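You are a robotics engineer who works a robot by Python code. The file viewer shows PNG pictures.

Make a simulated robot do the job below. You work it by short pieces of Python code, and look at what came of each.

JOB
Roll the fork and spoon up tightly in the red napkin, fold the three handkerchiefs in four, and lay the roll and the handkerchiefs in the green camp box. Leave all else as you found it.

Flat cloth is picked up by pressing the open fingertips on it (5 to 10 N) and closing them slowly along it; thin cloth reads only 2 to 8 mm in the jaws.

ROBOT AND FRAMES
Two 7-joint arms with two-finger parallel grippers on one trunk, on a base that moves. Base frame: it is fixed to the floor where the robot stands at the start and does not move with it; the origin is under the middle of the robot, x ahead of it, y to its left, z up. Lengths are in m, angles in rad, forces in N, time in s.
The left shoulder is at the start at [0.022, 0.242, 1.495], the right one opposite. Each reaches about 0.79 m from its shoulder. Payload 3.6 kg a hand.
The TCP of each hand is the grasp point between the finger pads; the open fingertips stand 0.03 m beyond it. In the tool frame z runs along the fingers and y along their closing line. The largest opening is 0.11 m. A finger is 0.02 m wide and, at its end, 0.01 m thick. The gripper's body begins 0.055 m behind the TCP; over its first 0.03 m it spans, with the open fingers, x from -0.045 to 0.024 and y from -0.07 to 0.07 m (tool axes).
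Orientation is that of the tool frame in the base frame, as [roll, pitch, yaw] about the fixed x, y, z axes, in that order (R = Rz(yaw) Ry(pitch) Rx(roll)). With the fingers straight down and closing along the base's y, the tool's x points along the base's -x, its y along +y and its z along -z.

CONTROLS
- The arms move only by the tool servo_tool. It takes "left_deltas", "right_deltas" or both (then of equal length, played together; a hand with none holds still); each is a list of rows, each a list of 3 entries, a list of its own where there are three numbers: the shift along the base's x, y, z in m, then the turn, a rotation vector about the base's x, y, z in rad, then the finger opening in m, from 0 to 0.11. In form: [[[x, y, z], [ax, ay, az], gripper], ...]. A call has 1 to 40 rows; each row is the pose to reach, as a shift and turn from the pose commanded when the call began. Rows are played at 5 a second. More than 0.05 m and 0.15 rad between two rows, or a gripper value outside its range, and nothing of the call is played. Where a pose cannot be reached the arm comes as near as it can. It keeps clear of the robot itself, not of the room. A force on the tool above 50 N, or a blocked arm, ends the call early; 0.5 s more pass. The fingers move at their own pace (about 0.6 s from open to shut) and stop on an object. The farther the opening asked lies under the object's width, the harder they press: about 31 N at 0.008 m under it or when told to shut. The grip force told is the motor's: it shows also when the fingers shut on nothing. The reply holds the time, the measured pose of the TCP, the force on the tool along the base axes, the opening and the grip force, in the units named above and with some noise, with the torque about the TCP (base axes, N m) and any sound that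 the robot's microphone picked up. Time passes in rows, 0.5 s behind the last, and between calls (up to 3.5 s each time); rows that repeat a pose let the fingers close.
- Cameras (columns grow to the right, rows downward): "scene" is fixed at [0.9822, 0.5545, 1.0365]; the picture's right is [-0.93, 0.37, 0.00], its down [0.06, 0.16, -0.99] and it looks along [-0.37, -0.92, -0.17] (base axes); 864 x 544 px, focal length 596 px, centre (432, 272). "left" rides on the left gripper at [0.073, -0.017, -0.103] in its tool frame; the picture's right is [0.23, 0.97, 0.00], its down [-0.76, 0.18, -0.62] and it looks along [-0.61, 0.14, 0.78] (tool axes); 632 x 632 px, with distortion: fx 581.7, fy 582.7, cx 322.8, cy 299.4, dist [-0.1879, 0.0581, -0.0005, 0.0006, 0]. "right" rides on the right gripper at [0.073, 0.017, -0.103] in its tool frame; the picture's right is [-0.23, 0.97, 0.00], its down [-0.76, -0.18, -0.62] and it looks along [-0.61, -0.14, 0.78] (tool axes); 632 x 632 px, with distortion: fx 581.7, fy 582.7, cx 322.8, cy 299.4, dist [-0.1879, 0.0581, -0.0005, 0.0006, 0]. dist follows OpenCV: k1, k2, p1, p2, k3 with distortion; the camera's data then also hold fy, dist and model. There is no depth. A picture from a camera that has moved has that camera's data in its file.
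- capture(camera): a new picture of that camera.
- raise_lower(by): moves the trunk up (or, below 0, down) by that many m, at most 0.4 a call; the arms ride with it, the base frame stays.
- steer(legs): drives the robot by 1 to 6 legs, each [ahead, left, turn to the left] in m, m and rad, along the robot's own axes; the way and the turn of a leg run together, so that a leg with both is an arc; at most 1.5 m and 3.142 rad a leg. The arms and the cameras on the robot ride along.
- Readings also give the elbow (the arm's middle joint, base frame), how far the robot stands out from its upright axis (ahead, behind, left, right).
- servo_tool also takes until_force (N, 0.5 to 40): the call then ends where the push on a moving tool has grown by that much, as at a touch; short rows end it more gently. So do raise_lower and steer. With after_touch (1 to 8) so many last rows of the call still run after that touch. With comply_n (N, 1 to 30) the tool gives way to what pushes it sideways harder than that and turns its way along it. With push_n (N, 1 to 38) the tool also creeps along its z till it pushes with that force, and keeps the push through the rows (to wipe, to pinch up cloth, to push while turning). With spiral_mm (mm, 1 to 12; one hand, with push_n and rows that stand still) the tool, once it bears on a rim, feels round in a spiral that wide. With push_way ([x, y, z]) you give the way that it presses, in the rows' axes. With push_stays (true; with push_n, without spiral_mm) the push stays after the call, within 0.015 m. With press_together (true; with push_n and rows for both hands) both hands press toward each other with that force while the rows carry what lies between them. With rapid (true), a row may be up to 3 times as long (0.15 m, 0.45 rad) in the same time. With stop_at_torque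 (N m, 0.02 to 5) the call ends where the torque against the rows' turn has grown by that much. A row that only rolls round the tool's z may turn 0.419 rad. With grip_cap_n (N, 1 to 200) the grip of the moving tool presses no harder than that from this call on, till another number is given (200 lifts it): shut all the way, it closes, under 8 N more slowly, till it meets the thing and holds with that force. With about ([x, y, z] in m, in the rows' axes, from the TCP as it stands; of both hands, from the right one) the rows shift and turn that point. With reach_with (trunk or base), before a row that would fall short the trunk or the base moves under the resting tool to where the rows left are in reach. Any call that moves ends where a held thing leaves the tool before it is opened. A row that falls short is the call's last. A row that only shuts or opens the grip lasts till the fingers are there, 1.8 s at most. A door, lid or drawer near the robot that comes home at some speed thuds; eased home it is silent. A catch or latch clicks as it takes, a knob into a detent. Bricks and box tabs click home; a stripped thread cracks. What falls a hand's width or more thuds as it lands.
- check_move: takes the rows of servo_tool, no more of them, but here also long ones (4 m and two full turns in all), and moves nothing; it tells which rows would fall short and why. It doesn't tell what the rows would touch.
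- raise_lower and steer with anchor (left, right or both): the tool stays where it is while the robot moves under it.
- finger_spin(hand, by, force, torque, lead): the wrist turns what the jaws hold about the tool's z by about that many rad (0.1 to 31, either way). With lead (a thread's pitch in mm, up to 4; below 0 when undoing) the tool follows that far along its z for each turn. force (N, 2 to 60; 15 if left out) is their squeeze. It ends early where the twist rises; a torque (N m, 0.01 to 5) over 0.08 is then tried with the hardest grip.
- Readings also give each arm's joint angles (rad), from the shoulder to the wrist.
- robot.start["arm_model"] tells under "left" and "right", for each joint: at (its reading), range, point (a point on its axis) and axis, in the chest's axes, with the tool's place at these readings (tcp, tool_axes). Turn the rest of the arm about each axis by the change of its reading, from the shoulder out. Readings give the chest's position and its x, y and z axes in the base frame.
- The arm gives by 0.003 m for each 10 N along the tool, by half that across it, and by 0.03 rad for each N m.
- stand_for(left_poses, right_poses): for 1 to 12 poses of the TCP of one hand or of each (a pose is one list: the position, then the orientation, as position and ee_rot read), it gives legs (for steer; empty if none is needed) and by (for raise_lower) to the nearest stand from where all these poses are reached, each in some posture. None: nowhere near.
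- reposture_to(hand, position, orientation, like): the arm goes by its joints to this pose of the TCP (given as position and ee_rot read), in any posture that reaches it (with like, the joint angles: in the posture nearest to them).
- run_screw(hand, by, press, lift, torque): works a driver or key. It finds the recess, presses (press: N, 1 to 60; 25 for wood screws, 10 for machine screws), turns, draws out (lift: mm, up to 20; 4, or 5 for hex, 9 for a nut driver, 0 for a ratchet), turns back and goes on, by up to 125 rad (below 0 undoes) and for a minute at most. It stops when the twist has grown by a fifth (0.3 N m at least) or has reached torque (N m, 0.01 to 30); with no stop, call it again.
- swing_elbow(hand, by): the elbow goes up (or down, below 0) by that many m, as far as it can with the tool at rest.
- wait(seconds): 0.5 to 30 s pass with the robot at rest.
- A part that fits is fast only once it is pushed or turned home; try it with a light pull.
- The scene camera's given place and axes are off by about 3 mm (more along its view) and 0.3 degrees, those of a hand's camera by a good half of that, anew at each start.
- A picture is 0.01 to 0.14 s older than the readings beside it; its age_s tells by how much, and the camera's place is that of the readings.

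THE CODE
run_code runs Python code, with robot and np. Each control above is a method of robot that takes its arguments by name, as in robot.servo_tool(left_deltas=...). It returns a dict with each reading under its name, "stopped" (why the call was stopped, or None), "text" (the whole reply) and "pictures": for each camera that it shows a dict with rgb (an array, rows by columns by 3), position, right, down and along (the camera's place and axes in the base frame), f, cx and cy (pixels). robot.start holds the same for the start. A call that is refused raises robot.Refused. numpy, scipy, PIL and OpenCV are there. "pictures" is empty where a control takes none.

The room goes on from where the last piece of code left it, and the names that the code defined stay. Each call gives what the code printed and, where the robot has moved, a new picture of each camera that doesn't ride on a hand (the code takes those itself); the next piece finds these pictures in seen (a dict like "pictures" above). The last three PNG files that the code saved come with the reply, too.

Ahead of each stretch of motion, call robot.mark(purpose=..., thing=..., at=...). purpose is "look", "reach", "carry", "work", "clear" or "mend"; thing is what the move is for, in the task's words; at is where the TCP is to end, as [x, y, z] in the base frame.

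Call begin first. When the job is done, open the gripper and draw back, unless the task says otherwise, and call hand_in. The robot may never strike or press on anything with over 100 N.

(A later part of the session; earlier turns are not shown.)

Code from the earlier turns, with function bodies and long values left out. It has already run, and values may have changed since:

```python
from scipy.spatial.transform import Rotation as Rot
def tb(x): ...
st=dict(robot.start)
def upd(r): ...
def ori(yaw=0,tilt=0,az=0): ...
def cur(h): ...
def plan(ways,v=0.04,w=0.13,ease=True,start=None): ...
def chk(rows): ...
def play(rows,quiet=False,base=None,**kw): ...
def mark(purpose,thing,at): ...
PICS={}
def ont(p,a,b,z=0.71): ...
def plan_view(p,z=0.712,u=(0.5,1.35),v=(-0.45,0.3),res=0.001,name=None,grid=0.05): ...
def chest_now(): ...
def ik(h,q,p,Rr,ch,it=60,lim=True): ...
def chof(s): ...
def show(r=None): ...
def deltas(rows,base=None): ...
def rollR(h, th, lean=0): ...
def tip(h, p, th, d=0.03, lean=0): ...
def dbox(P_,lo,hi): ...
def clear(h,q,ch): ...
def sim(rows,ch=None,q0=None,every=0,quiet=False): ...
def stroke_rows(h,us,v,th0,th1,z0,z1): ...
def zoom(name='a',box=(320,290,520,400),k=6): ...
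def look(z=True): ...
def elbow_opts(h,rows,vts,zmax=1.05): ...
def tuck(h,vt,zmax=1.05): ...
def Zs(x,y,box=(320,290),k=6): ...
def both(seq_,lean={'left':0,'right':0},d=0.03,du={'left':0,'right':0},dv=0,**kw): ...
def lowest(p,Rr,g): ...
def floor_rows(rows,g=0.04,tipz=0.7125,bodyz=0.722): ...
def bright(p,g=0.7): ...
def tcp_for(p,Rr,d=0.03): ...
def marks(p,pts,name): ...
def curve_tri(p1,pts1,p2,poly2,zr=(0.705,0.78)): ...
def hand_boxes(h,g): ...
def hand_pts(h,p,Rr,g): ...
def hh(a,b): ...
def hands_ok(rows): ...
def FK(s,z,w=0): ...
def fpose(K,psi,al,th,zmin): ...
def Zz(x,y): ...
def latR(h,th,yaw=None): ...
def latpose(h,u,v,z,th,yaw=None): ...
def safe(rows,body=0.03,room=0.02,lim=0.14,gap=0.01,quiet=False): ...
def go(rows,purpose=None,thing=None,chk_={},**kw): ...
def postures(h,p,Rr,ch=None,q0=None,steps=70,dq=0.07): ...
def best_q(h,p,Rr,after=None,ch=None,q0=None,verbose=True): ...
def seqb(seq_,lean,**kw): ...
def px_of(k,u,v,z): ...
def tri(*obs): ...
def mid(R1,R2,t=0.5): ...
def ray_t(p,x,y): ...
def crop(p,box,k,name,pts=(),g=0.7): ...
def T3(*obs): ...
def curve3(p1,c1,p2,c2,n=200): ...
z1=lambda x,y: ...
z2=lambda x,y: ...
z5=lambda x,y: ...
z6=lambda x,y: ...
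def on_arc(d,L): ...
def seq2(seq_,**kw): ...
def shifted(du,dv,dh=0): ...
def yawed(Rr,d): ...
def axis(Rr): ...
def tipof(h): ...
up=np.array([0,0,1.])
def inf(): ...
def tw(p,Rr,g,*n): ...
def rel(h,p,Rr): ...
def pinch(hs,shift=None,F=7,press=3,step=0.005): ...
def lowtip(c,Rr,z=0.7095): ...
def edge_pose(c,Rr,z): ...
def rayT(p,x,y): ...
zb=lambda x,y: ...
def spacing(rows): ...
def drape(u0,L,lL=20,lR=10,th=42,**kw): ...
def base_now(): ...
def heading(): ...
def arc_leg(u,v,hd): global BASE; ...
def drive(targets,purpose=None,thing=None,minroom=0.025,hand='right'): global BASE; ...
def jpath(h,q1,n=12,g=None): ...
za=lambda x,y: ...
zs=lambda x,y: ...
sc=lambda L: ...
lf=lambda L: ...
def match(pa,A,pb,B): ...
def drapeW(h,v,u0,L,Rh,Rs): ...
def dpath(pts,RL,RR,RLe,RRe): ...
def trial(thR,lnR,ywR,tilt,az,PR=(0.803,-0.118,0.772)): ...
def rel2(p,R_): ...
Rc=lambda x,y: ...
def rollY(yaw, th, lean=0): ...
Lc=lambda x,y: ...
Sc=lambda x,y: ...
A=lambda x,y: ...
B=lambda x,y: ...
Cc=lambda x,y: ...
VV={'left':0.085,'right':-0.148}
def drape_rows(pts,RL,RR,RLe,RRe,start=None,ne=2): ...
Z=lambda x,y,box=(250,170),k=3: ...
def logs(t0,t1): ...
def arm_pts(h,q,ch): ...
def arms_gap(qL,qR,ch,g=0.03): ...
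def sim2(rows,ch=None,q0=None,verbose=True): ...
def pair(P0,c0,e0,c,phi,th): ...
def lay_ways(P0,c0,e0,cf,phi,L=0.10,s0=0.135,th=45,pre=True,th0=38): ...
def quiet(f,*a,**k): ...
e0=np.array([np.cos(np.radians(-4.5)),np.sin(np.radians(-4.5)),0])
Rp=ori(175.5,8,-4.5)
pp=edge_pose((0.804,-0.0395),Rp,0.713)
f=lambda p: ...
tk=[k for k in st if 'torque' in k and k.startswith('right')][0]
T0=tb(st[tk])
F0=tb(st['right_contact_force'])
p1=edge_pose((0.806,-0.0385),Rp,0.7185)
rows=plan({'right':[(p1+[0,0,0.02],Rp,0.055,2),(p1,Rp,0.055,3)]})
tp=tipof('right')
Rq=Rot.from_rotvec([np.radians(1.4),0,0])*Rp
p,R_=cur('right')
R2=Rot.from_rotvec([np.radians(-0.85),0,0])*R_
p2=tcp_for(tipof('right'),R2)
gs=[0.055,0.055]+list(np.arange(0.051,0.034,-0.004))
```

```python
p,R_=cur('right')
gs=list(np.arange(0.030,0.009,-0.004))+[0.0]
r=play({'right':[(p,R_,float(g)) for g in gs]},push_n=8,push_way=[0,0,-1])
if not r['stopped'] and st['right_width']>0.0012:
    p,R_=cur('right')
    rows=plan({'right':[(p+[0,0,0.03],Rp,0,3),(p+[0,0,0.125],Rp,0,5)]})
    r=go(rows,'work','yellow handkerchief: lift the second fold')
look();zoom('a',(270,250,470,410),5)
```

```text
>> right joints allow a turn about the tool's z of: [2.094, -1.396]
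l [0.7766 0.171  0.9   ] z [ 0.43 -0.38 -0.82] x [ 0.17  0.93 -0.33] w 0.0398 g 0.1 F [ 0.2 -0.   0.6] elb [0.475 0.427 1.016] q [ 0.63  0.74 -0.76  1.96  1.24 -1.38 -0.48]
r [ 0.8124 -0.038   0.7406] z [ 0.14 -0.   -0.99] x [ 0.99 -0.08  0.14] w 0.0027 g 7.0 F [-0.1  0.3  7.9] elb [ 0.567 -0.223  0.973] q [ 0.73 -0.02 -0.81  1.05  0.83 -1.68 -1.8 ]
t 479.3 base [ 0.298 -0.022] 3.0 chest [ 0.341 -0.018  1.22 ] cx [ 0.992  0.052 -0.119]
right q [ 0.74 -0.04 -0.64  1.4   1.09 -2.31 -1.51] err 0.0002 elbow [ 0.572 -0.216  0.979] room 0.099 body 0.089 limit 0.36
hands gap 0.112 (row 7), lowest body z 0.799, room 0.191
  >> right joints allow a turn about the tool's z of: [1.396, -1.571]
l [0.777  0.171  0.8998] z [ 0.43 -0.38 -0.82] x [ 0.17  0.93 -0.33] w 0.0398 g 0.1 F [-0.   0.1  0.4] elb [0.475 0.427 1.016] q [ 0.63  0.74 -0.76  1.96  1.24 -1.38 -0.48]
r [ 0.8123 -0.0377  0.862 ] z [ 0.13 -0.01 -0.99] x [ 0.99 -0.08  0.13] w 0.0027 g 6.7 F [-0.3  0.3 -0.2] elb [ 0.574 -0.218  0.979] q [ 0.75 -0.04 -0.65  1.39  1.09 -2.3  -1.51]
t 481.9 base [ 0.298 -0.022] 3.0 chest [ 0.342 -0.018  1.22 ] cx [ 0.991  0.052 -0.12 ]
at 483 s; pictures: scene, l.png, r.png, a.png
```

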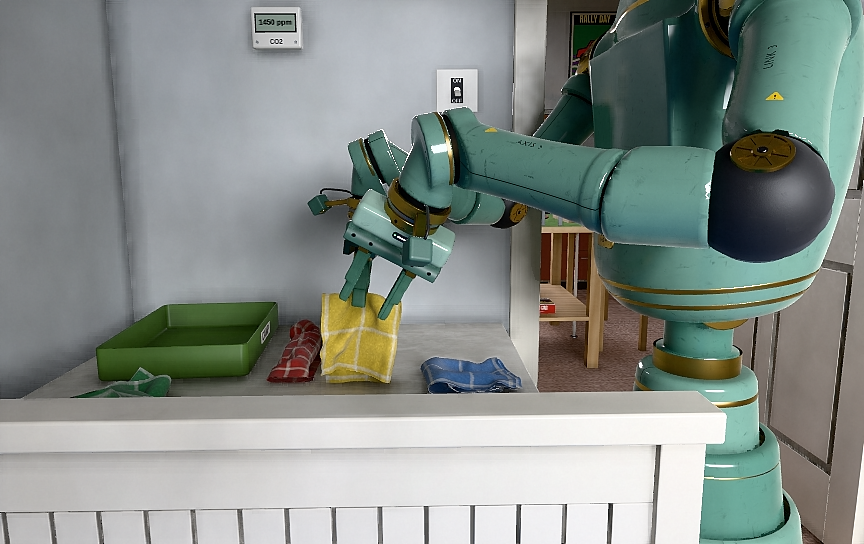

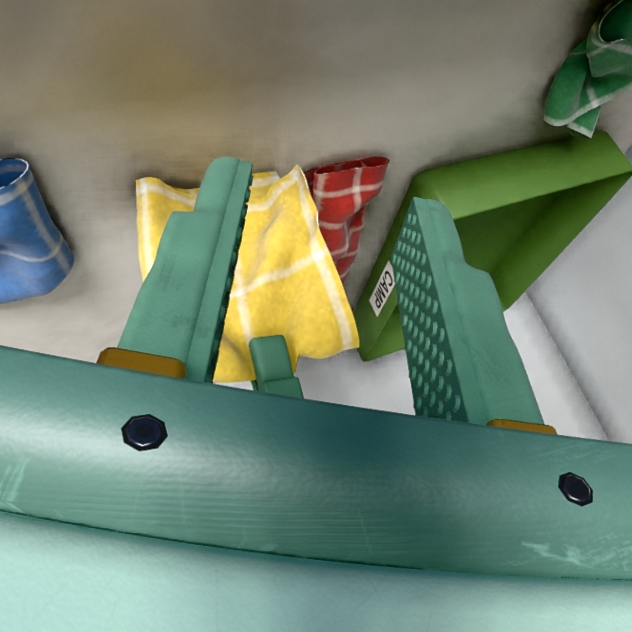

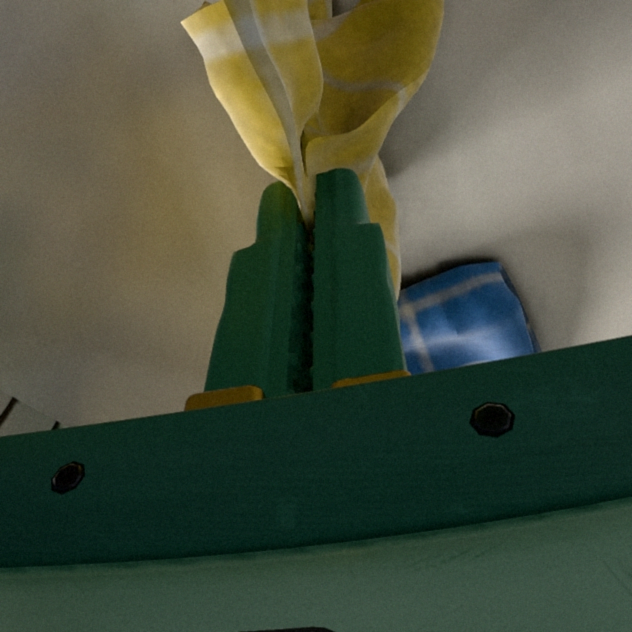

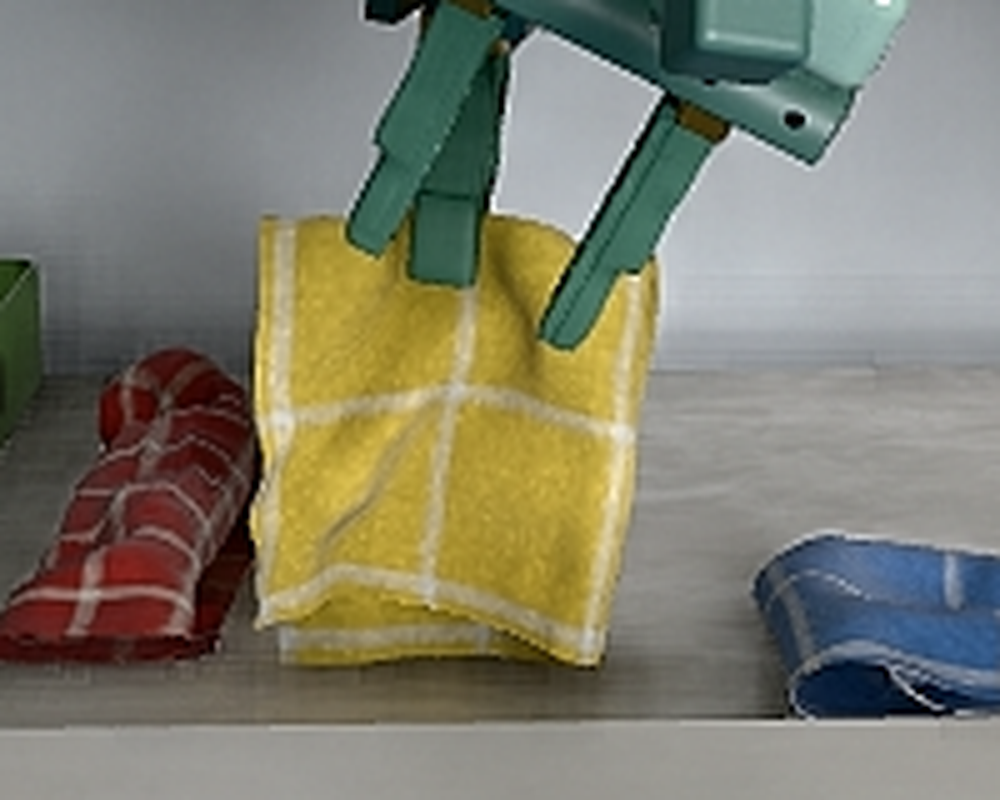

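```python
PICS['h2l']=PICS['l'];PICS['h2r']=PICS['r'];PICS['h2s']=PICS['sz']
crop('r',(150,0,470,320),3,'b',g=0.55)
Z=lambda x,y,box=(270,250),k=5:(box[0]+x/k-0.5,box[1]+y/k-0.5)
for n,a,b in (('near low',(597,662),(137,179)),('far low outer',(258,625),(297,165)),('far top',(262,217),(359,347)),('inner far',(283,662),(276,171))):
    print(n,T3(('sz',*Z(*a)),('l',*b)))
print(tipof('right'))
```

```text
near low (array([ 0.7729, -0.0279,  0.7059]), [0.0033, 0.0033])
far low outer (array([ 0.8757, -0.0151,  0.7256]), [0.001, 0.001])
far top (array([ 0.884 , -0.0733,  0.8415]), [0.0032, 0.0032])
inner far (array([ 0.8681, -0.0272,  0.7137]), [0.0038, 0.0038])
[ 0.81633882 -0.03805049  0.83226897]
at 483 s; pictures: b.png
```

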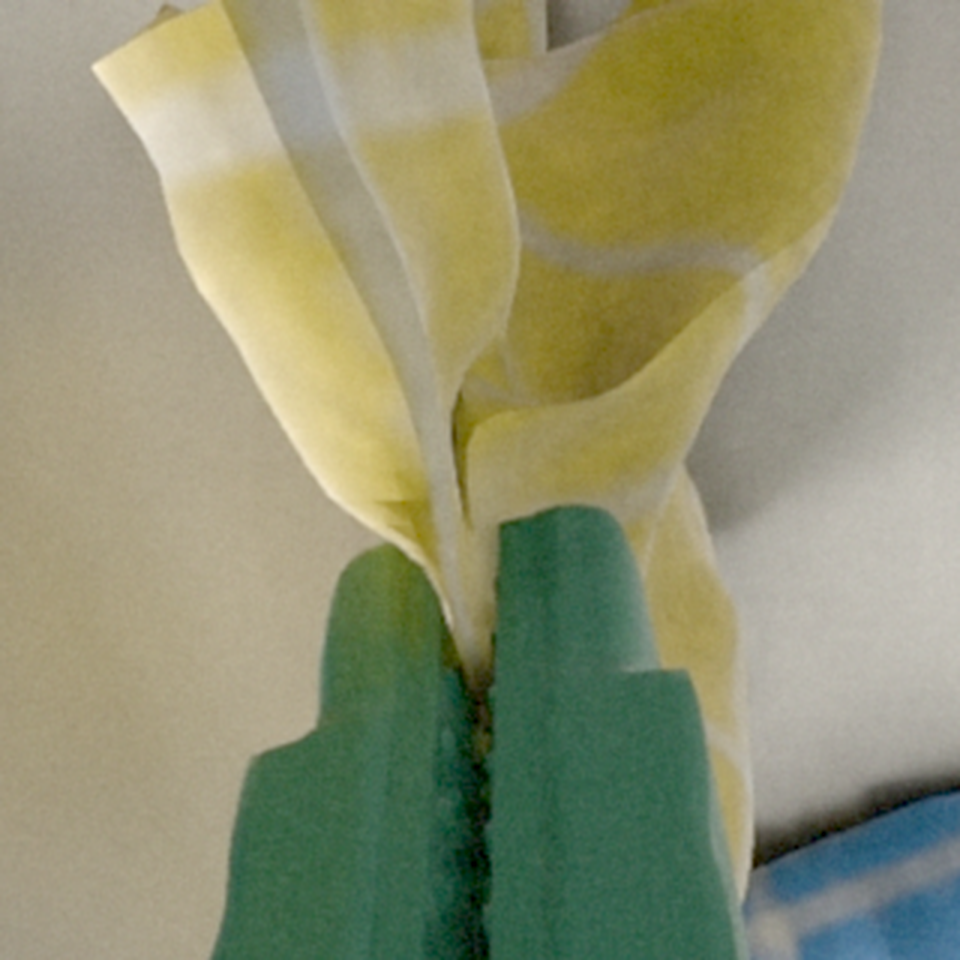

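```python
p,R_=cur('right');Rm_=Rot.from_rotvec([0,0,np.radians(-25)])*Rot.from_rotvec(e0*np.radians(12))*Rp
rows=plan({'right':[tw((0.825,-0.06,0.868),Rm_,0,4)]})
safe(rows);q1=sim(rows,quiet=True)
def lay1(Rp,e0,phi,pts,v):
    return [tw((u,v,z),Rot.from_rotvec([0,0,np.radians(phi)])*Rot.from_rotvec(np.array(e0)*np.radians(th))*Rp,0,n) for u,z,th,n in pts]
LP=[(1.052,0.858,34,6),(1.048,0.828,36,3),(1.005,0.815,40,3),(0.958,0.788,44,3),(0.930,0.752,45,3),(0.917,0.723,45,3)]
BASE=base_now();hd=21;chd,_=shifted(0.311-BASE[0],-0.026-BASE[1],hd-heading());Rz=Rot.from_rotvec([0,0,np.radians(hd-heading())]);f=lambda p:Rz.apply(p-BASE)+[0.311,-0.026,0]
s2={'right':(f(rows['right'][-1][0]),Rz*Rm_)};print(s2['right'][0])
r3=plan({'right':lay1(Rp,e0,-85.5,LP,0.062)},start=s2);sim(r3,chd,q1,every=3);sim2(r3,chd,q1)
drive([(0.311,-0.026,21)])
```

```text
right q [ 0.66 -0.02 -0.47  1.61  1.07 -2.33 -1.16] err 0.0000 elbow [ 0.554 -0.228  0.963] room 0.099 body 0.088 limit 0.37
hands gap 0.121 (row 0), lowest body z 0.918, room 0.237
[0.81867914 0.09527194 0.89705885]
    0 [ 0.71  0.   -0.46  1.52  0.99 -2.2  -1.16] 0.0 [ 0.634 -0.145  0.973] 0.113 0.098
    3 [ 0.86  0.03 -0.44  1.23  0.75 -1.86 -1.07] 0.0 [ 0.669 -0.141  1.005] 0.113 0.114
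    6 [ 1.   -0.01 -0.46  0.91  0.51 -1.59 -0.84] 0.0 [ 0.691 -0.121  1.039] 0.113 0.119
    9 [ 1.14 -0.08 -0.48  0.56  0.29 -1.39 -0.47] 0.0001 [ 0.701 -0.091  1.078] 0.113 0.114
    12 [ 1.21 -0.14 -0.54  0.32  0.18 -1.22 -0.31] 0.0001 [ 0.699 -0.071  1.097] 0.113 0.106
    15 [ 0.97 -0.08 -0.56  0.72  0.14 -1.39 -0.2 ] 0.0 [ 0.676 -0.101  1.033] 0.113 0.104
    18 [ 0.76 -0.04 -0.6   1.02  0.05 -1.5  -0.08] 0.0 [ 0.636 -0.126  0.982] 0.113 0.091
    21 [ 0.65 -0.04 -0.66  1.06 -0.04 -1.47  0.02] 0.0 [ 0.611 -0.136  0.961] 0.113 0.082
    24 [ 0.62 -0.05 -0.7   1.   -0.1  -1.4   0.08] 0.0002 [ 0.602 -0.136  0.956] 0.113 0.077
right q [ 0.62 -0.05 -0.72  0.96 -0.12 -1.38  0.1 ] err 0.0002 elbow [ 0.601 -0.134  0.956] room 0.113 body 0.076 limit 0.25
arms gap 0.150 (row 25)
legs [[0.012, -0.007, 0.314]] arm room {'left': 0.187, 'right': 0.1} hand room 0.065 tips {'left': array([0.723, 0.299, 0.875]), 'right': array([0.809, 0.119, 0.832])}
at 483 s; pictures: none, as the robot has not moved
```

```python
r=go(rows,'carry','yellow handkerchief: to the free place left of the roll')
if r is not None and not r['stopped']: r=drive([(0.314,-0.026,23)],'carry','yellow handkerchief: to the free place left of the roll')
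if r is not None and not r['stopped']:
    LP=[(1.052,0.858,41,6),(1.048,0.828,42,3),(1.005,0.815,43,3),(0.958,0.788,44,3),(0.930,0.752,45,3),(0.917,0.724,45,3)]
    r3=plan({'right':lay1(Rp,e0,-85.5,LP,0.062)},v=0.045,w=0.14);sim2(r3)
    r=go(r3,'carry','yellow handkerchief: lay it down folded in four')
look();zoom('a',(200,300,420,410),5)
```

```text
right q [ 0.66 -0.02 -0.47  1.61  1.07 -2.33 -1.16] err 0.0000 elbow [ 0.554 -0.228  0.963] room 0.099 body 0.088 limit 0.37
hands gap 0.121 (row 0), lowest body z 0.918, room 0.237
  >> right joints allow a turn about the tool's z of: [0.873, -2.094]
l [0.7771 0.1711 0.8996] z [ 0.43 -0.38 -0.82] x [ 0.17  0.93 -0.33] w 0.0398 g 0.0 F [0.  0.2 0.4] elb [0.475 0.427 1.016] q [ 0.63  0.74 -0.76  1.96  1.24 -1.38 -0.48]
r [ 0.8186 -0.0635  0.8967] z [ 0.22  0.11 -0.97] x [ 0.85 -0.51  0.14] w 0.0027 g 6.6 F [-0.4  0.2 -0.4] elb [ 0.554 -0.229  0.963] q [ 0.66 -0.02 -0.48  1.61  1.08 -2.33 -1.16]
t 483.8 base [ 0.298 -0.022] 3.0 chest [ 0.342 -0.018  1.22 ] cx [ 0.991  0.052 -0.12 ]
legs [[0.015, -0.008, 0.349]] arm room {'left': 0.187, 'right': 0.099} hand room 0.065 tips {'left': array([0.714, 0.313, 0.875]), 'right': array([0.823, 0.118, 0.868])}
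l [0.6985 0.319  0.8997] z [ 0.54 -0.2  -0.82] x [-0.15  0.93 -0.33] w 0.0398 g 0.2 F [0.1 0.3 0.1] elb [0.327 0.458 1.016] q [ 0.63  0.74 -0.76  1.97  1.24 -1.38 -0.49]
r [0.8174 0.1131 0.8973] z [ 0.17  0.18 -0.97] x [ 0.97 -0.19  0.14] w 0.0027 g 6.8 F [-0.4  0.3 -0.1] elb [ 0.626 -0.133  0.963] q [ 0.66 -0.02 -0.48  1.61  1.08 -2.33 -1.16]
t 485.2 base [ 0.316 -0.023] 22.8 chest [ 0.354 -0.007  1.22 ] cx [ 0.915  0.386 -0.12 ]
arms gap 0.164 (row 25)
right q [ 0.56 -0.04 -0.62  1.04 -0.17 -1.39  0.06] err 0.0002 elbow [ 0.596 -0.134  0.946] room 0.115 body 0.073 limit 0.35
hands gap 0.161 (row 25), lowest body z 0.729, room 0.101
  >> right joints allow a turn about the tool's z of: [1.222, -3.84]
l [0.6988 0.3186 0.8997] z [ 0.53 -0.21 -0.82] x [-0.15  0.93 -0.33] w 0.0398 g 0.0 F [ 0.1 -0.1  0.3] elb [0.328 0.457 1.016] q [ 0.63  0.74 -0.76  1.96  1.24 -1.38 -0.48]
r [0.8972 0.0657 0.7456] z [ 0.7  -0.14 -0.7 ] x [-0.1  -0.99  0.1 ] w 0.0027 g 6.7 F [ 0.4  0.8 -0.3] elb [ 0.596 -0.134  0.946] q [ 0.56 -0.05 -0.61  1.04 -0.18 -1.39  0.05]
t 491.5 base [ 0.316 -0.023] 22.8 chest [ 0.354 -0.007  1.22 ] cx [ 0.915  0.386 -0.12 ]
at 492 s; pictures: scene, l.png, r.png, a.png
```

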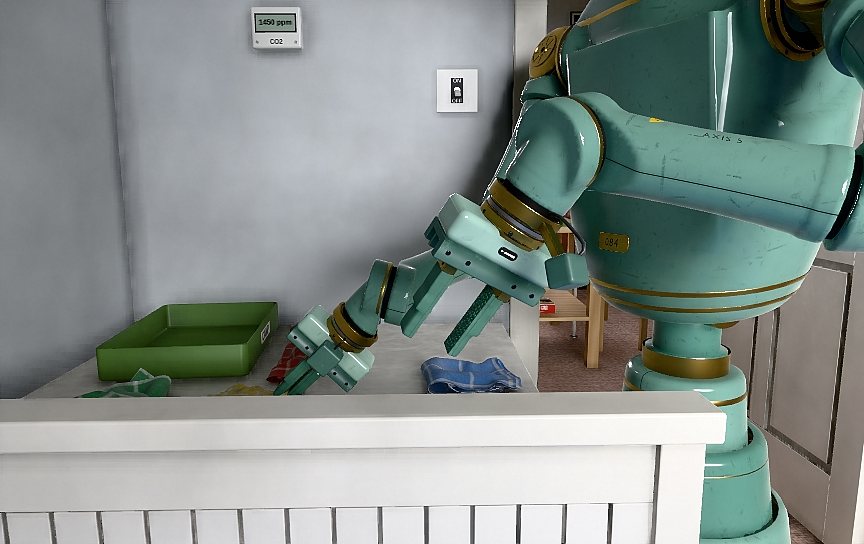

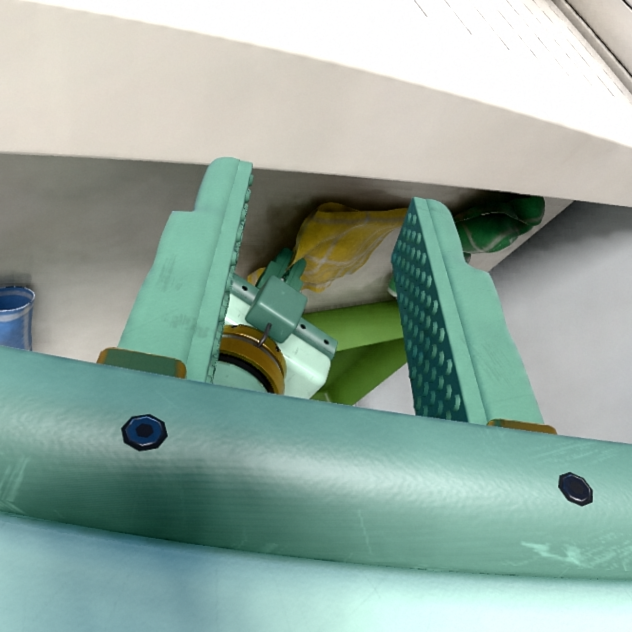

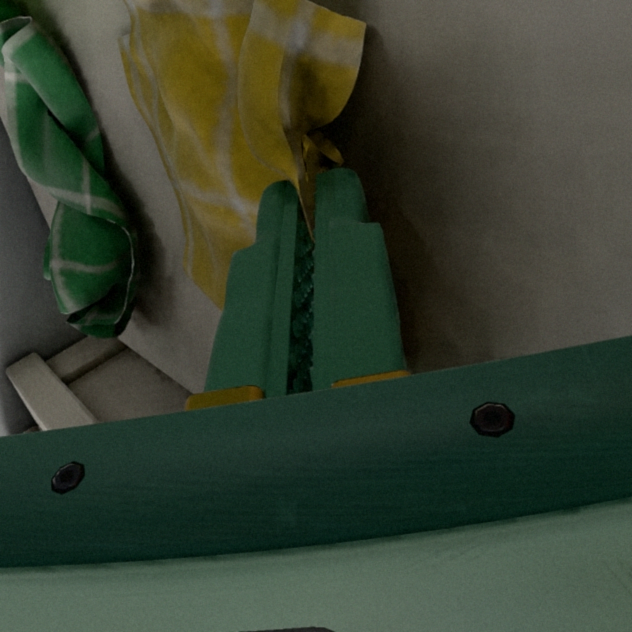

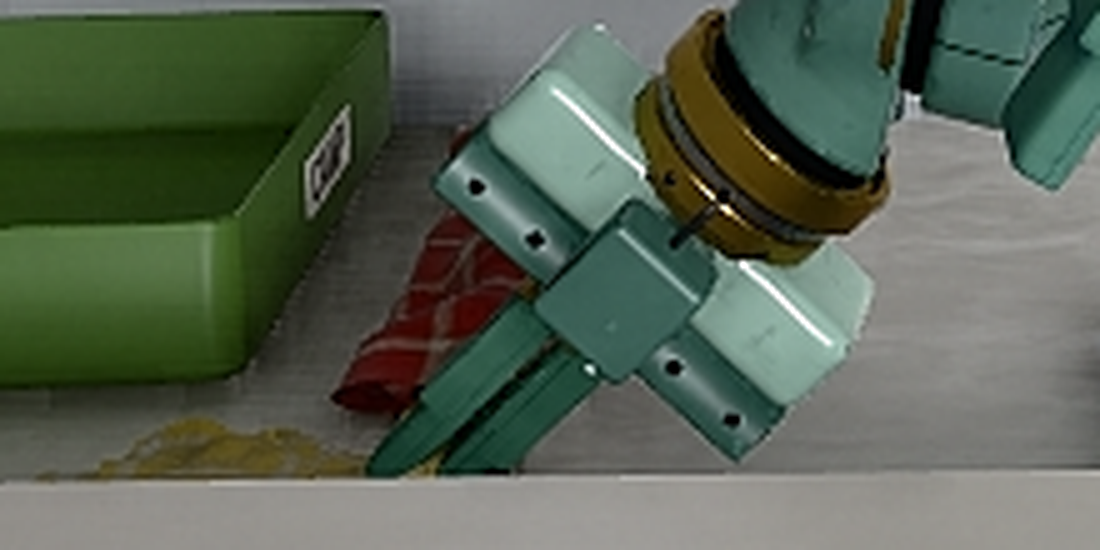

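```python
PICS['g0r']=PICS['r'];PICS['g0l']=PICS['l'];PICS['g0s']=PICS['sz']
crop('h1l',(452,0,632,250),4,'a',g=0.55);crop('h2l',(512,0,632,160),6,'b',g=0.55);zoom('c',(60,350,200,410),8)
```

```text
at 492 s; pictures: a.png, b.png, c.png
```

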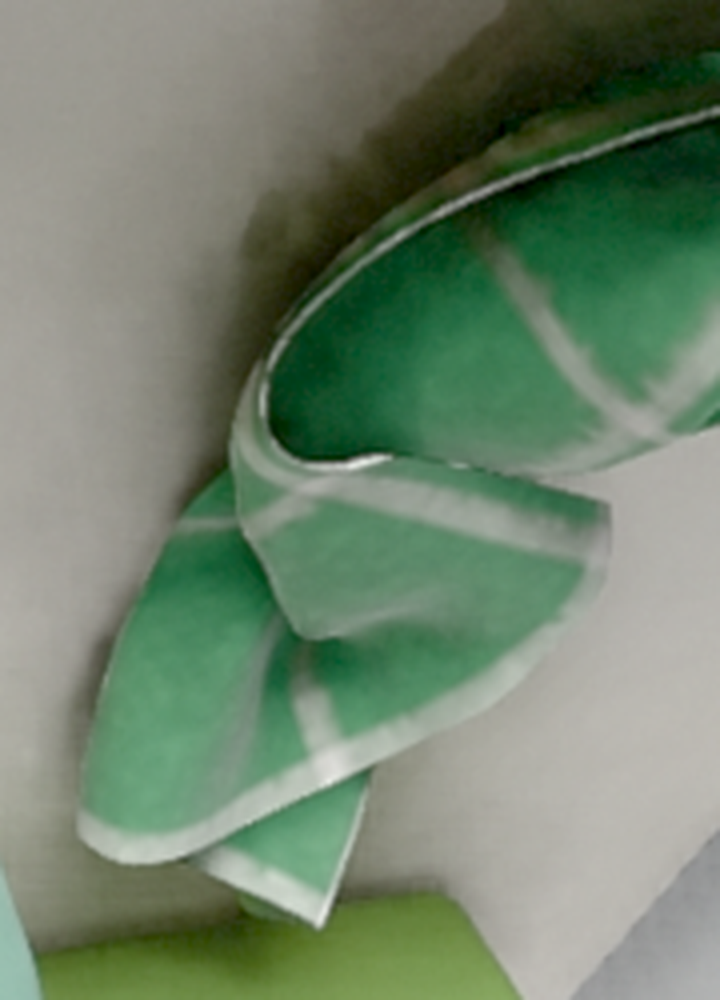

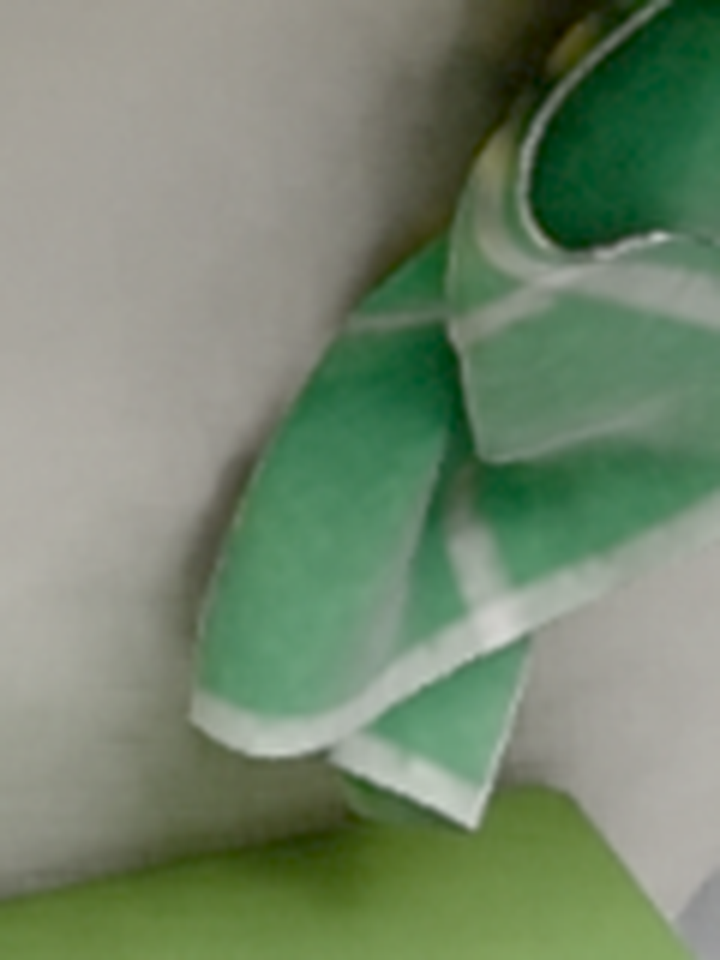

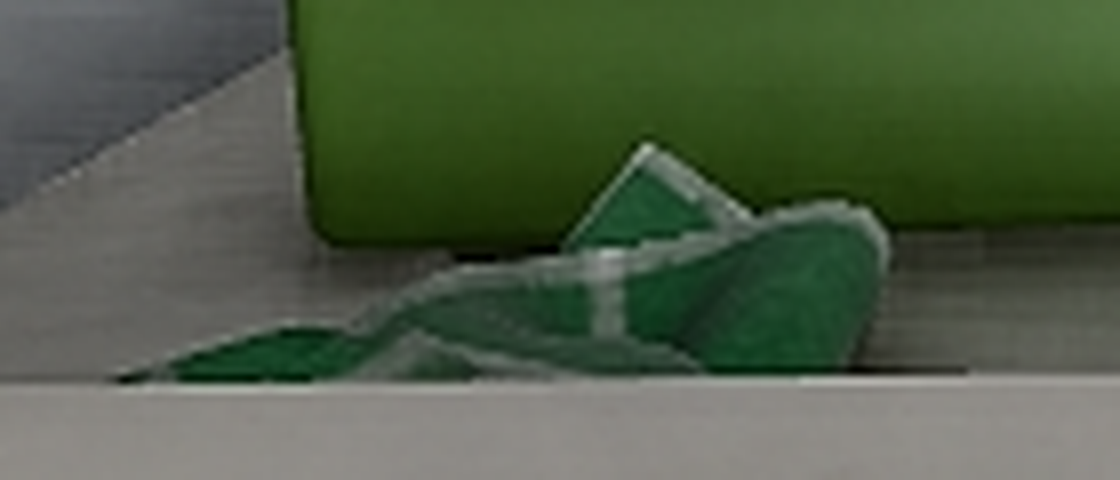

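```python
A_=lambda x,y:('h1l',452+x/4-0.5,y/4-0.5);B_=lambda x,y:('h2l',512+x/6-0.5,y/6-0.5);S_=lambda x,y:('sz',60+x/8-0.5,350+y/8-0.5)
print('B',T3(A_(323,928),B_(476,830),S_(648,143)))
print('B hem1',T3(A_(195,862),B_(330,755)),T3(A_(228,880),S_(750,215)))
print('B hem2',T3(A_(372,770),B_(530,640)),T3(A_(358,820),S_(565,245)))
print('stripe',T3(A_(328,785),B_(490,640),S_(605,252)))
print('bend',T3(A_(82,830),B_(195,720),S_(888,250)))
print('dimple',T3(A_(312,637),B_(490,460)))
for pt in [(610,505),(600,570),(480,710),(390,455)]:
    print(pt,[ont(PICS['h1l'],*A_(*pt)[1:],z).round(3) for z in (0.72,0.735,0.75)])
print('A?',T3(A_(610,505),S_(415,335)),T3(A_(610,505),S_(160,370)),T3(A_(610,505),S_(360,330)))
print(list(PICS)[:80])
```

```text
B (array([ 1.1486, -0.0151,  0.7424]), [0.0027, 0.0025, 0.0018])
B hem1 (array([ 1.186 , -0.0627,  0.6882]), [0.005, 0.005]) (array([ 1.1348, -0.0168,  0.7275]), [0.0034, 0.0034])
B hem2 (array([ 1.2131, -0.0341,  0.6916]), [0.0028, 0.0028]) (array([ 1.1635, -0.0059,  0.7249]), [0.002, 0.002])
stripe (array([1.1476, 0.0062, 0.7266]), [0.0014, 0.0026, 0.0012])
bend (array([ 1.1071, -0.0141,  0.7177]), [0.0025, 0.0012, 0.0016])
dimple (array([1.1632, 0.012 , 0.696 ]), [0.0014, 0.0014])
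(610, 505) [array([1.181, 0.067, 0.72 ]), array([1.159, 0.079, 0.735]), array([1.137, 0.092, 0.75 ])]
(600, 570) [array([1.19 , 0.052, 0.72 ]), array([1.168, 0.065, 0.735]), array([1.145, 0.079, 0.75 ])]
(480, 710) [array([1.185, 0.016, 0.72 ]), array([1.163, 0.033, 0.735]), array([1.141, 0.049, 0.75 ])]
(390, 455) [array([1.123, 0.076, 0.72 ]), array([1.105, 0.088, 0.735]), array([1.087, 0.1  , 0.75 ])]
A? (array([1.1435, 0.0872, 0.7431]), [0.0021, 0.0021]) (array([1.2001, 0.0564, 0.7164]), [0.0081, 0.0081]) (array([1.1575, 0.078 , 0.7369]), [0.0026, 0.0026])
['l1', 'r1', 'l2', 'r2', 'r3', 'r4', 'l4', 's5', 'r5', 'l6', 'r6', 'l', 'r', 'sz', 'r0', 'l0', 's', 'rollL', 'rollR', 'rollS', 'b1', 'b2', 'b3', 'b4', 'b5', 'b5s', 'b6', 'b7', 'f1l', 'f1r', 'f2l', 'c1', 'c1s', 'c2', 'c3', 'c3s', 'c4', 'blue_l', 'blue_r', 'y1l', 'y1r', 'y2r', 'y3l', 'y3s', 'y4l', 'y4s', 'y5l', 'y5s', 'y6l', 'y6s', 'y7l', 'y7s', 'y8l', 'y8s', 'y8r', 'y9l', 'y9s', 'y10l', 'yd_r', 'pl', 'pr', 'y20l', 'y20r', 'y20s', 'y21l', 'y21s', 'y22l', 'y22s', 'y23l', 'y23s', 'y24l', 'y24r', 'y24s', 'tl', 'ts', 'y25r', 'y25s', 'y26r', 'y26s', 'y27r']
at 492 s; pictures: none, as the robot has not moved
```

```python
p,R_=cur('right');Rg=ori(200,42,20)
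W=[(p+0.003*up,R_,0.018,2),(p+0.008*up-0.028*axis(R_),R_,0.022,3),tw((0.915,0.04,0.815),mid(R_,Rg,0.3),0.022,4),tw((1.0,0.02,0.83),mid(R_,Rg,0.72),0.02,5)]
rows=plan({'right':W},w=0.14);sim2(rows);q1=sim(rows,quiet=True)
tg=np.array([1.155,-0.013,0.729])
r2=plan({'right':[tw(tg-0.05*axis(Rg)+[0,0,0.01],Rg,0.018),tw(tg,Rg,0.018)]},start={'right':rows['right'][-1][:2]});sim(r2,q0=q1,every=2)
```

```text
arms gap 0.160 (row 4)
    0 [ 0.85  0.51 -0.94  1.32  0.53 -1.14 -1.53] 0.0 [ 0.704 -0.263  1.017] 0.085 0.18
    2 [ 0.99  0.48 -1.05  0.98  0.67 -0.84 -1.97] 0.0 [ 0.725 -0.245  1.043] 0.103 0.183
    4 [ 1.17  0.19 -1.09  0.19  1.18 -0.46 -2.95] 0.004 [ 0.734 -0.146  1.074] 0.118 0.15
    6 [ 1.13  0.22 -1.54  0.24  1.41 -0.34 -2.8 ] 0.059 [ 0.725 -0.155  1.054] 0.118 0.149
right q [ 1.13  0.22 -1.54  0.24  1.41 -0.34 -2.8 ] err 0.0590 elbow [ 0.725 -0.155  1.054] room 0.085 body 0.144 limit 0.00
at 492 s; pictures: none, as the robot has not moved
```

```python
r=go(rows,'clear','yellow handkerchief: let go')
look(False);PICS['g1r']=PICS['r']
plan_view(bright(PICS['r'],0.5),0.716,(0.86,1.2),(-0.08,0.22),0.0003,'a',grid=0.02)
chk(plan({'right':[tw(tg-0.05*axis(Rg)+[0,0,0.01],Rg,0.018),tw(tg,Rg,0.018)]}))
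def lowered(d,ch=None):
    c,C=ch or chest_now();fw=C[:,0]*[1,1,0];fw/=np.linalg.norm(fw);ax=np.cross([0,0,1],fw)
    return c+fw*0.165*d-[0,0,d],Rot.from_rotvec(ax*np.radians(26*d)).as_matrix()@C
for d in (0.10,0.13,0.16):
    chd=lowered(d);q0={h:ik(h,st[h+'_joint angles'],*cur(h),chd)[0] for h in VV}
    print(d,{h:(q0[h].round(2),np.round(clear(h,q0[h],chd),3)) for h in q0})
    sim(plan({'right':[tw(tg-0.05*axis(Rg)+[0,0,0.01],Rg,0.018),tw(tg,Rg,0.018)]}),chd,q0)
```

```text
right q [ 0.78  0.46 -0.89  1.43  0.46 -1.28 -1.34] err 0.0000 elbow [ 0.69  -0.257  1.001] room 0.091 body 0.065 limit 0.35
hands gap 0.155 (row 4), lowest body z 0.731, room 0.101
  >> right joints allow a turn about the tool's z of: [2.967, -2.618]
l [0.6987 0.3186 0.8998] z [ 0.54 -0.2  -0.82] x [-0.15  0.93 -0.33] w 0.0398 g 0.0 F [-0.   0.1  0.3] elb [0.328 0.457 1.016] q [ 0.63  0.74 -0.76  1.96  1.24 -1.38 -0.48]
r [0.978  0.0153 0.8509] z [ 0.71  0.15 -0.69] x [ 0.7  -0.26  0.66] w 0.0194 g 0.1 F [ 0.   1.1 -0.3] elb [ 0.69  -0.259  1.001] q [ 0.78  0.47 -0.9   1.43  0.46 -1.28 -1.34]
t 499.9 base [ 0.316 -0.023] 22.8 chest [ 0.354 -0.008  1.22 ] cx [ 0.915  0.386 -0.12 ]
7 rows: right hand would fall short: row 5, 6, 7 (row 5: the arm is stretched; short by 0.004 m and 0.017 rad; the last pose is in reach with the trunk moved by -0.15 m; with reach_with the robot looks for a place from which the rows are in reach)
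0.1 {'left': (array([ 0.85,  0.81, -0.71,  2.16,  1.5 , -1.65, -0.23]), array([0.184, 0.22 ])), 'right': (array([ 0.86,  0.52, -0.77,  1.72,  0.7 , -1.66, -1.31]), array([0.083, 0.184]))}
right q [ 1.24  0.27 -0.95  0.39  0.99 -0.67 -2.78] err 0.0002 elbow [ 0.761 -0.162  0.986] room 0.066 body 0.165 limit 0.22
0.13 {'left': (array([ 0.94,  0.82, -0.7 ,  2.2 ,  1.6 , -1.72, -0.15]), array([0.175, 0.224])), 'right': (array([ 0.9 ,  0.51, -0.73,  1.78,  0.78, -1.77, -1.29]), array([0.087, 0.186]))}
right q [ 1.21  0.38 -0.9   0.69  0.92 -0.85 -2.58] err 0.0001 elbow [ 0.766 -0.198  0.947] room 0.066 body 0.180 limit 0.42
0.16 {'left': (array([ 1.04,  0.83, -0.7 ,  2.22,  1.7 , -1.79, -0.08]), array([0.164, 0.228])), 'right': (array([ 0.94,  0.51, -0.68,  1.83,  0.86, -1.89, -1.26]), array([0.089, 0.188]))}
right q [ 1.2   0.43 -0.83  0.85  0.91 -1.   -2.5 ] err 0.0001 elbow [ 0.771 -0.215  0.916] room 0.068 body 0.187 limit 0.50
at 500 s; pictures: scene, l.png, r.png, a.png
```

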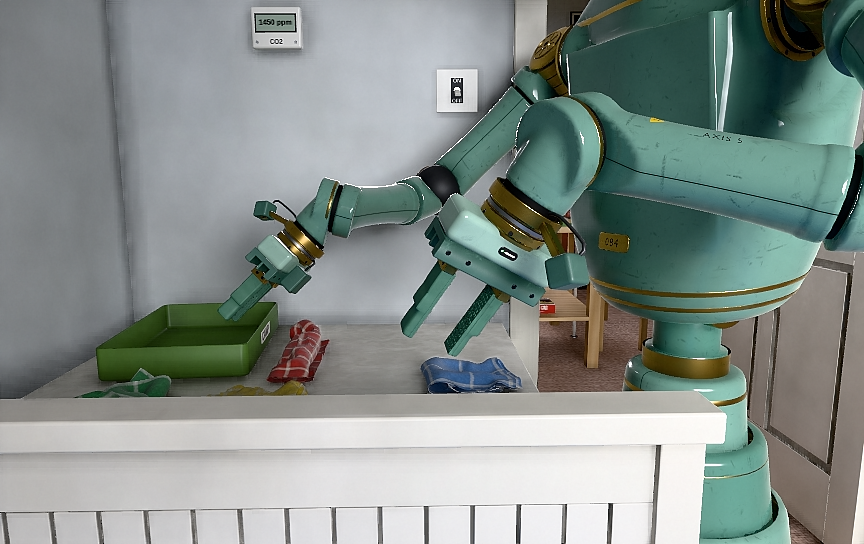

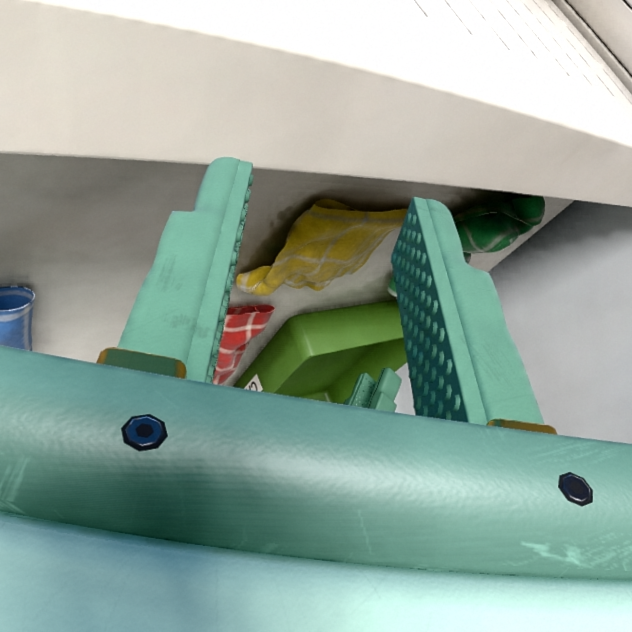

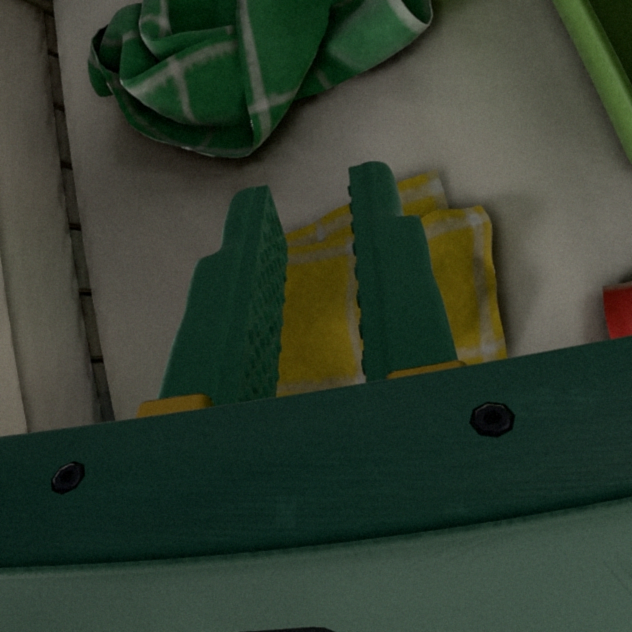

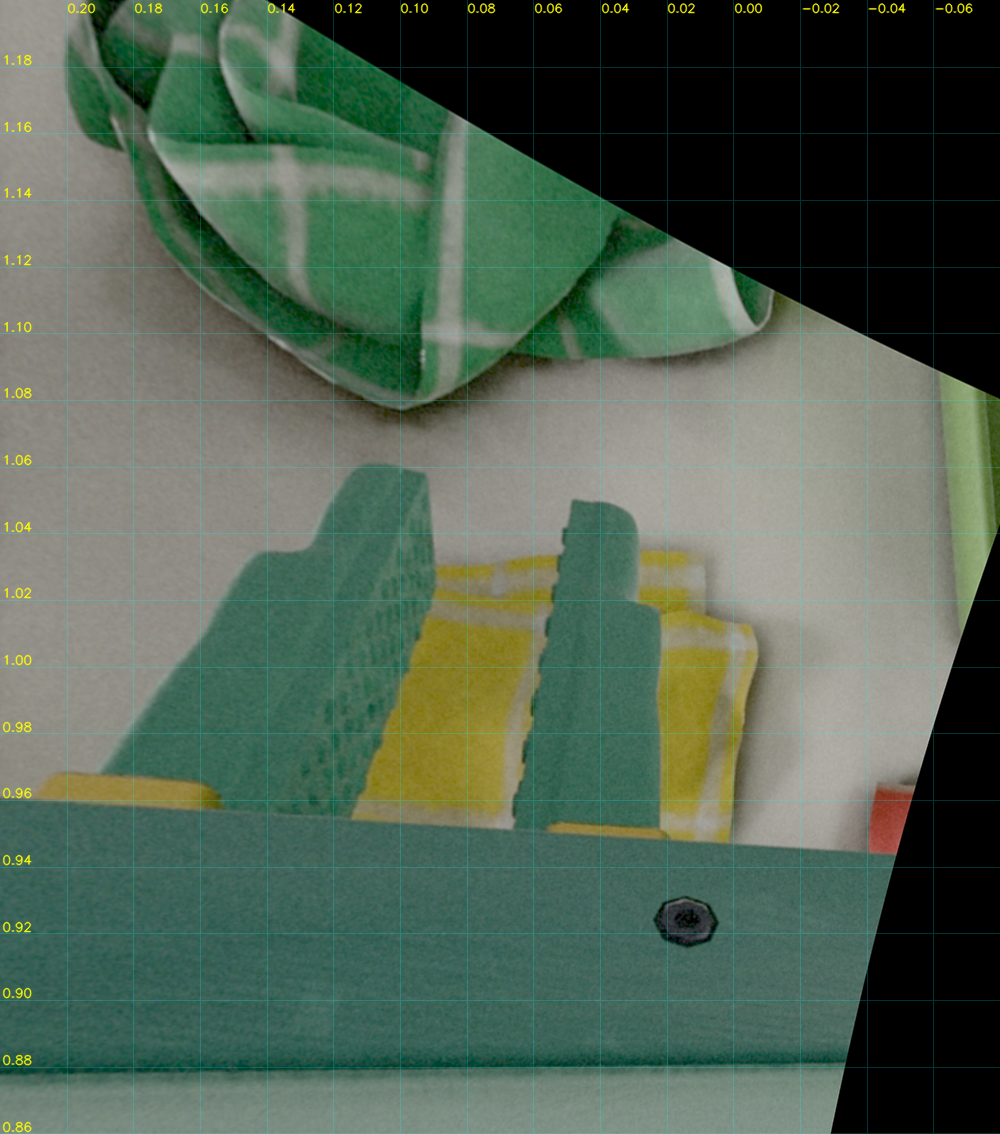

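```python
mark('reach','green handkerchief: a corner',tcp_for(tg,Rg))
r=upd(robot.raise_lower(by=-0.14,anchor='both'));show(r)
ch=chest_now();print({h:np.round(clear(h,np.array(st[h+'_joint angles']),ch),3) for h in VV})
rows=plan({'right':[tw(tg-0.055*axis(Rg)+[0,0,0.012],Rg,0.018)]},v=0.035);safe(rows);sim(plan({'right':[tw(tg-0.055*axis(Rg)+[0,0,0.012],Rg,0.018),tw(tg,Rg,0.018)]}))
```

```text
l [0.6988 0.3186 0.9006] z [ 0.53 -0.2  -0.82] x [-0.16  0.93 -0.33] w 0.0398 g 0.1 F [0.1 0.1 0.4] elb [0.387 0.515 0.936] q [ 1.02  0.87 -0.69  2.31  1.64 -1.76 -0.06]
r [0.978  0.0153 0.8516] z [ 0.71  0.15 -0.69] x [ 0.7  -0.26  0.66] w 0.0194 g 0.1 F [ 0.5  1.  -0.1] elb [ 0.743 -0.262  0.873] q [ 0.94  0.54 -0.7   1.92  0.83 -1.89 -1.22]
t 502.6 base [ 0.316 -0.023] 22.8 chest [0.4   0.012 1.081] cx [ 0.89   0.376 -0.259]
{'left': array([0.179, 0.219]), 'right': array([0.086, 0.192])}
right q [ 1.14  0.65 -0.83  1.35  0.95 -1.25 -2.21] err 0.0001 elbow [ 0.776 -0.278  0.925] room 0.062 body 0.200 limit 0.68
hands gap 0.302 (row 0), lowest body z 0.816, room 0.179
right q [ 1.18  0.5  -0.85  1.    0.87 -1.01 -2.41] err 0.0001 elbow [ 0.782 -0.23   0.919] room 0.055 body 0.194 limit 0.60
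at 503 s; pictures: scene
```

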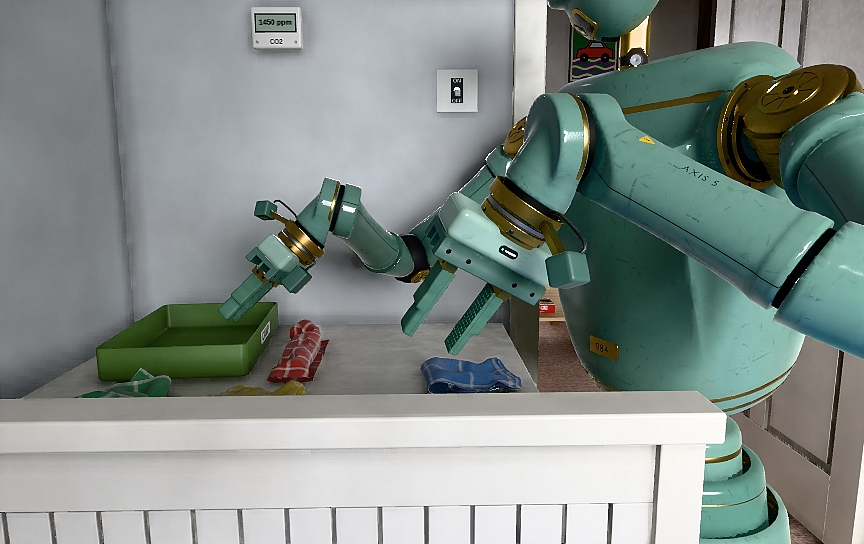

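```python
r=go(rows,'reach','green handkerchief: a corner')
look(False);PICS['g2r']=PICS['r']
crop('r',(130,0,500,330),2.8,'r',pts=[(1.1486,-0.0151,0.7424),(1.1435,0.0872,0.7431)],g=0.5);zoom('a',(60,300,280,410),5)
```

```text
right q [ 1.14  0.65 -0.83  1.35  0.95 -1.25 -2.21] err 0.0001 elbow [ 0.776 -0.278  0.925] room 0.062 body 0.200 limit 0.68
hands gap 0.302 (row 0), lowest body z 0.816, room 0.179
  >> right joints allow a turn about the tool's z of: [6.283, -0.873]
l [0.6988 0.3187 0.8997] z [ 0.53 -0.2  -0.82] x [-0.16  0.93 -0.33] w 0.0398 g 0.0 F [0.2 0.1 0.4] elb [0.386 0.515 0.936] q [ 1.02  0.87 -0.7   2.31  1.64 -1.76 -0.06]
r [ 1.1013 -0.0331  0.8038] z [ 0.63  0.23 -0.74] x [0.7  0.26 0.67] w 0.0194 g 0.1 F [ 0.1  1.1 -0.2] elb [ 0.776 -0.279  0.925] q [ 1.14  0.65 -0.82  1.36  0.95 -1.25 -2.21]
t 504.0 base [ 0.316 -0.023] 22.8 chest [0.4   0.012 1.081] cx [ 0.89   0.376 -0.259]
at 504 s; pictures: scene, l.png, r.png, a.png
```

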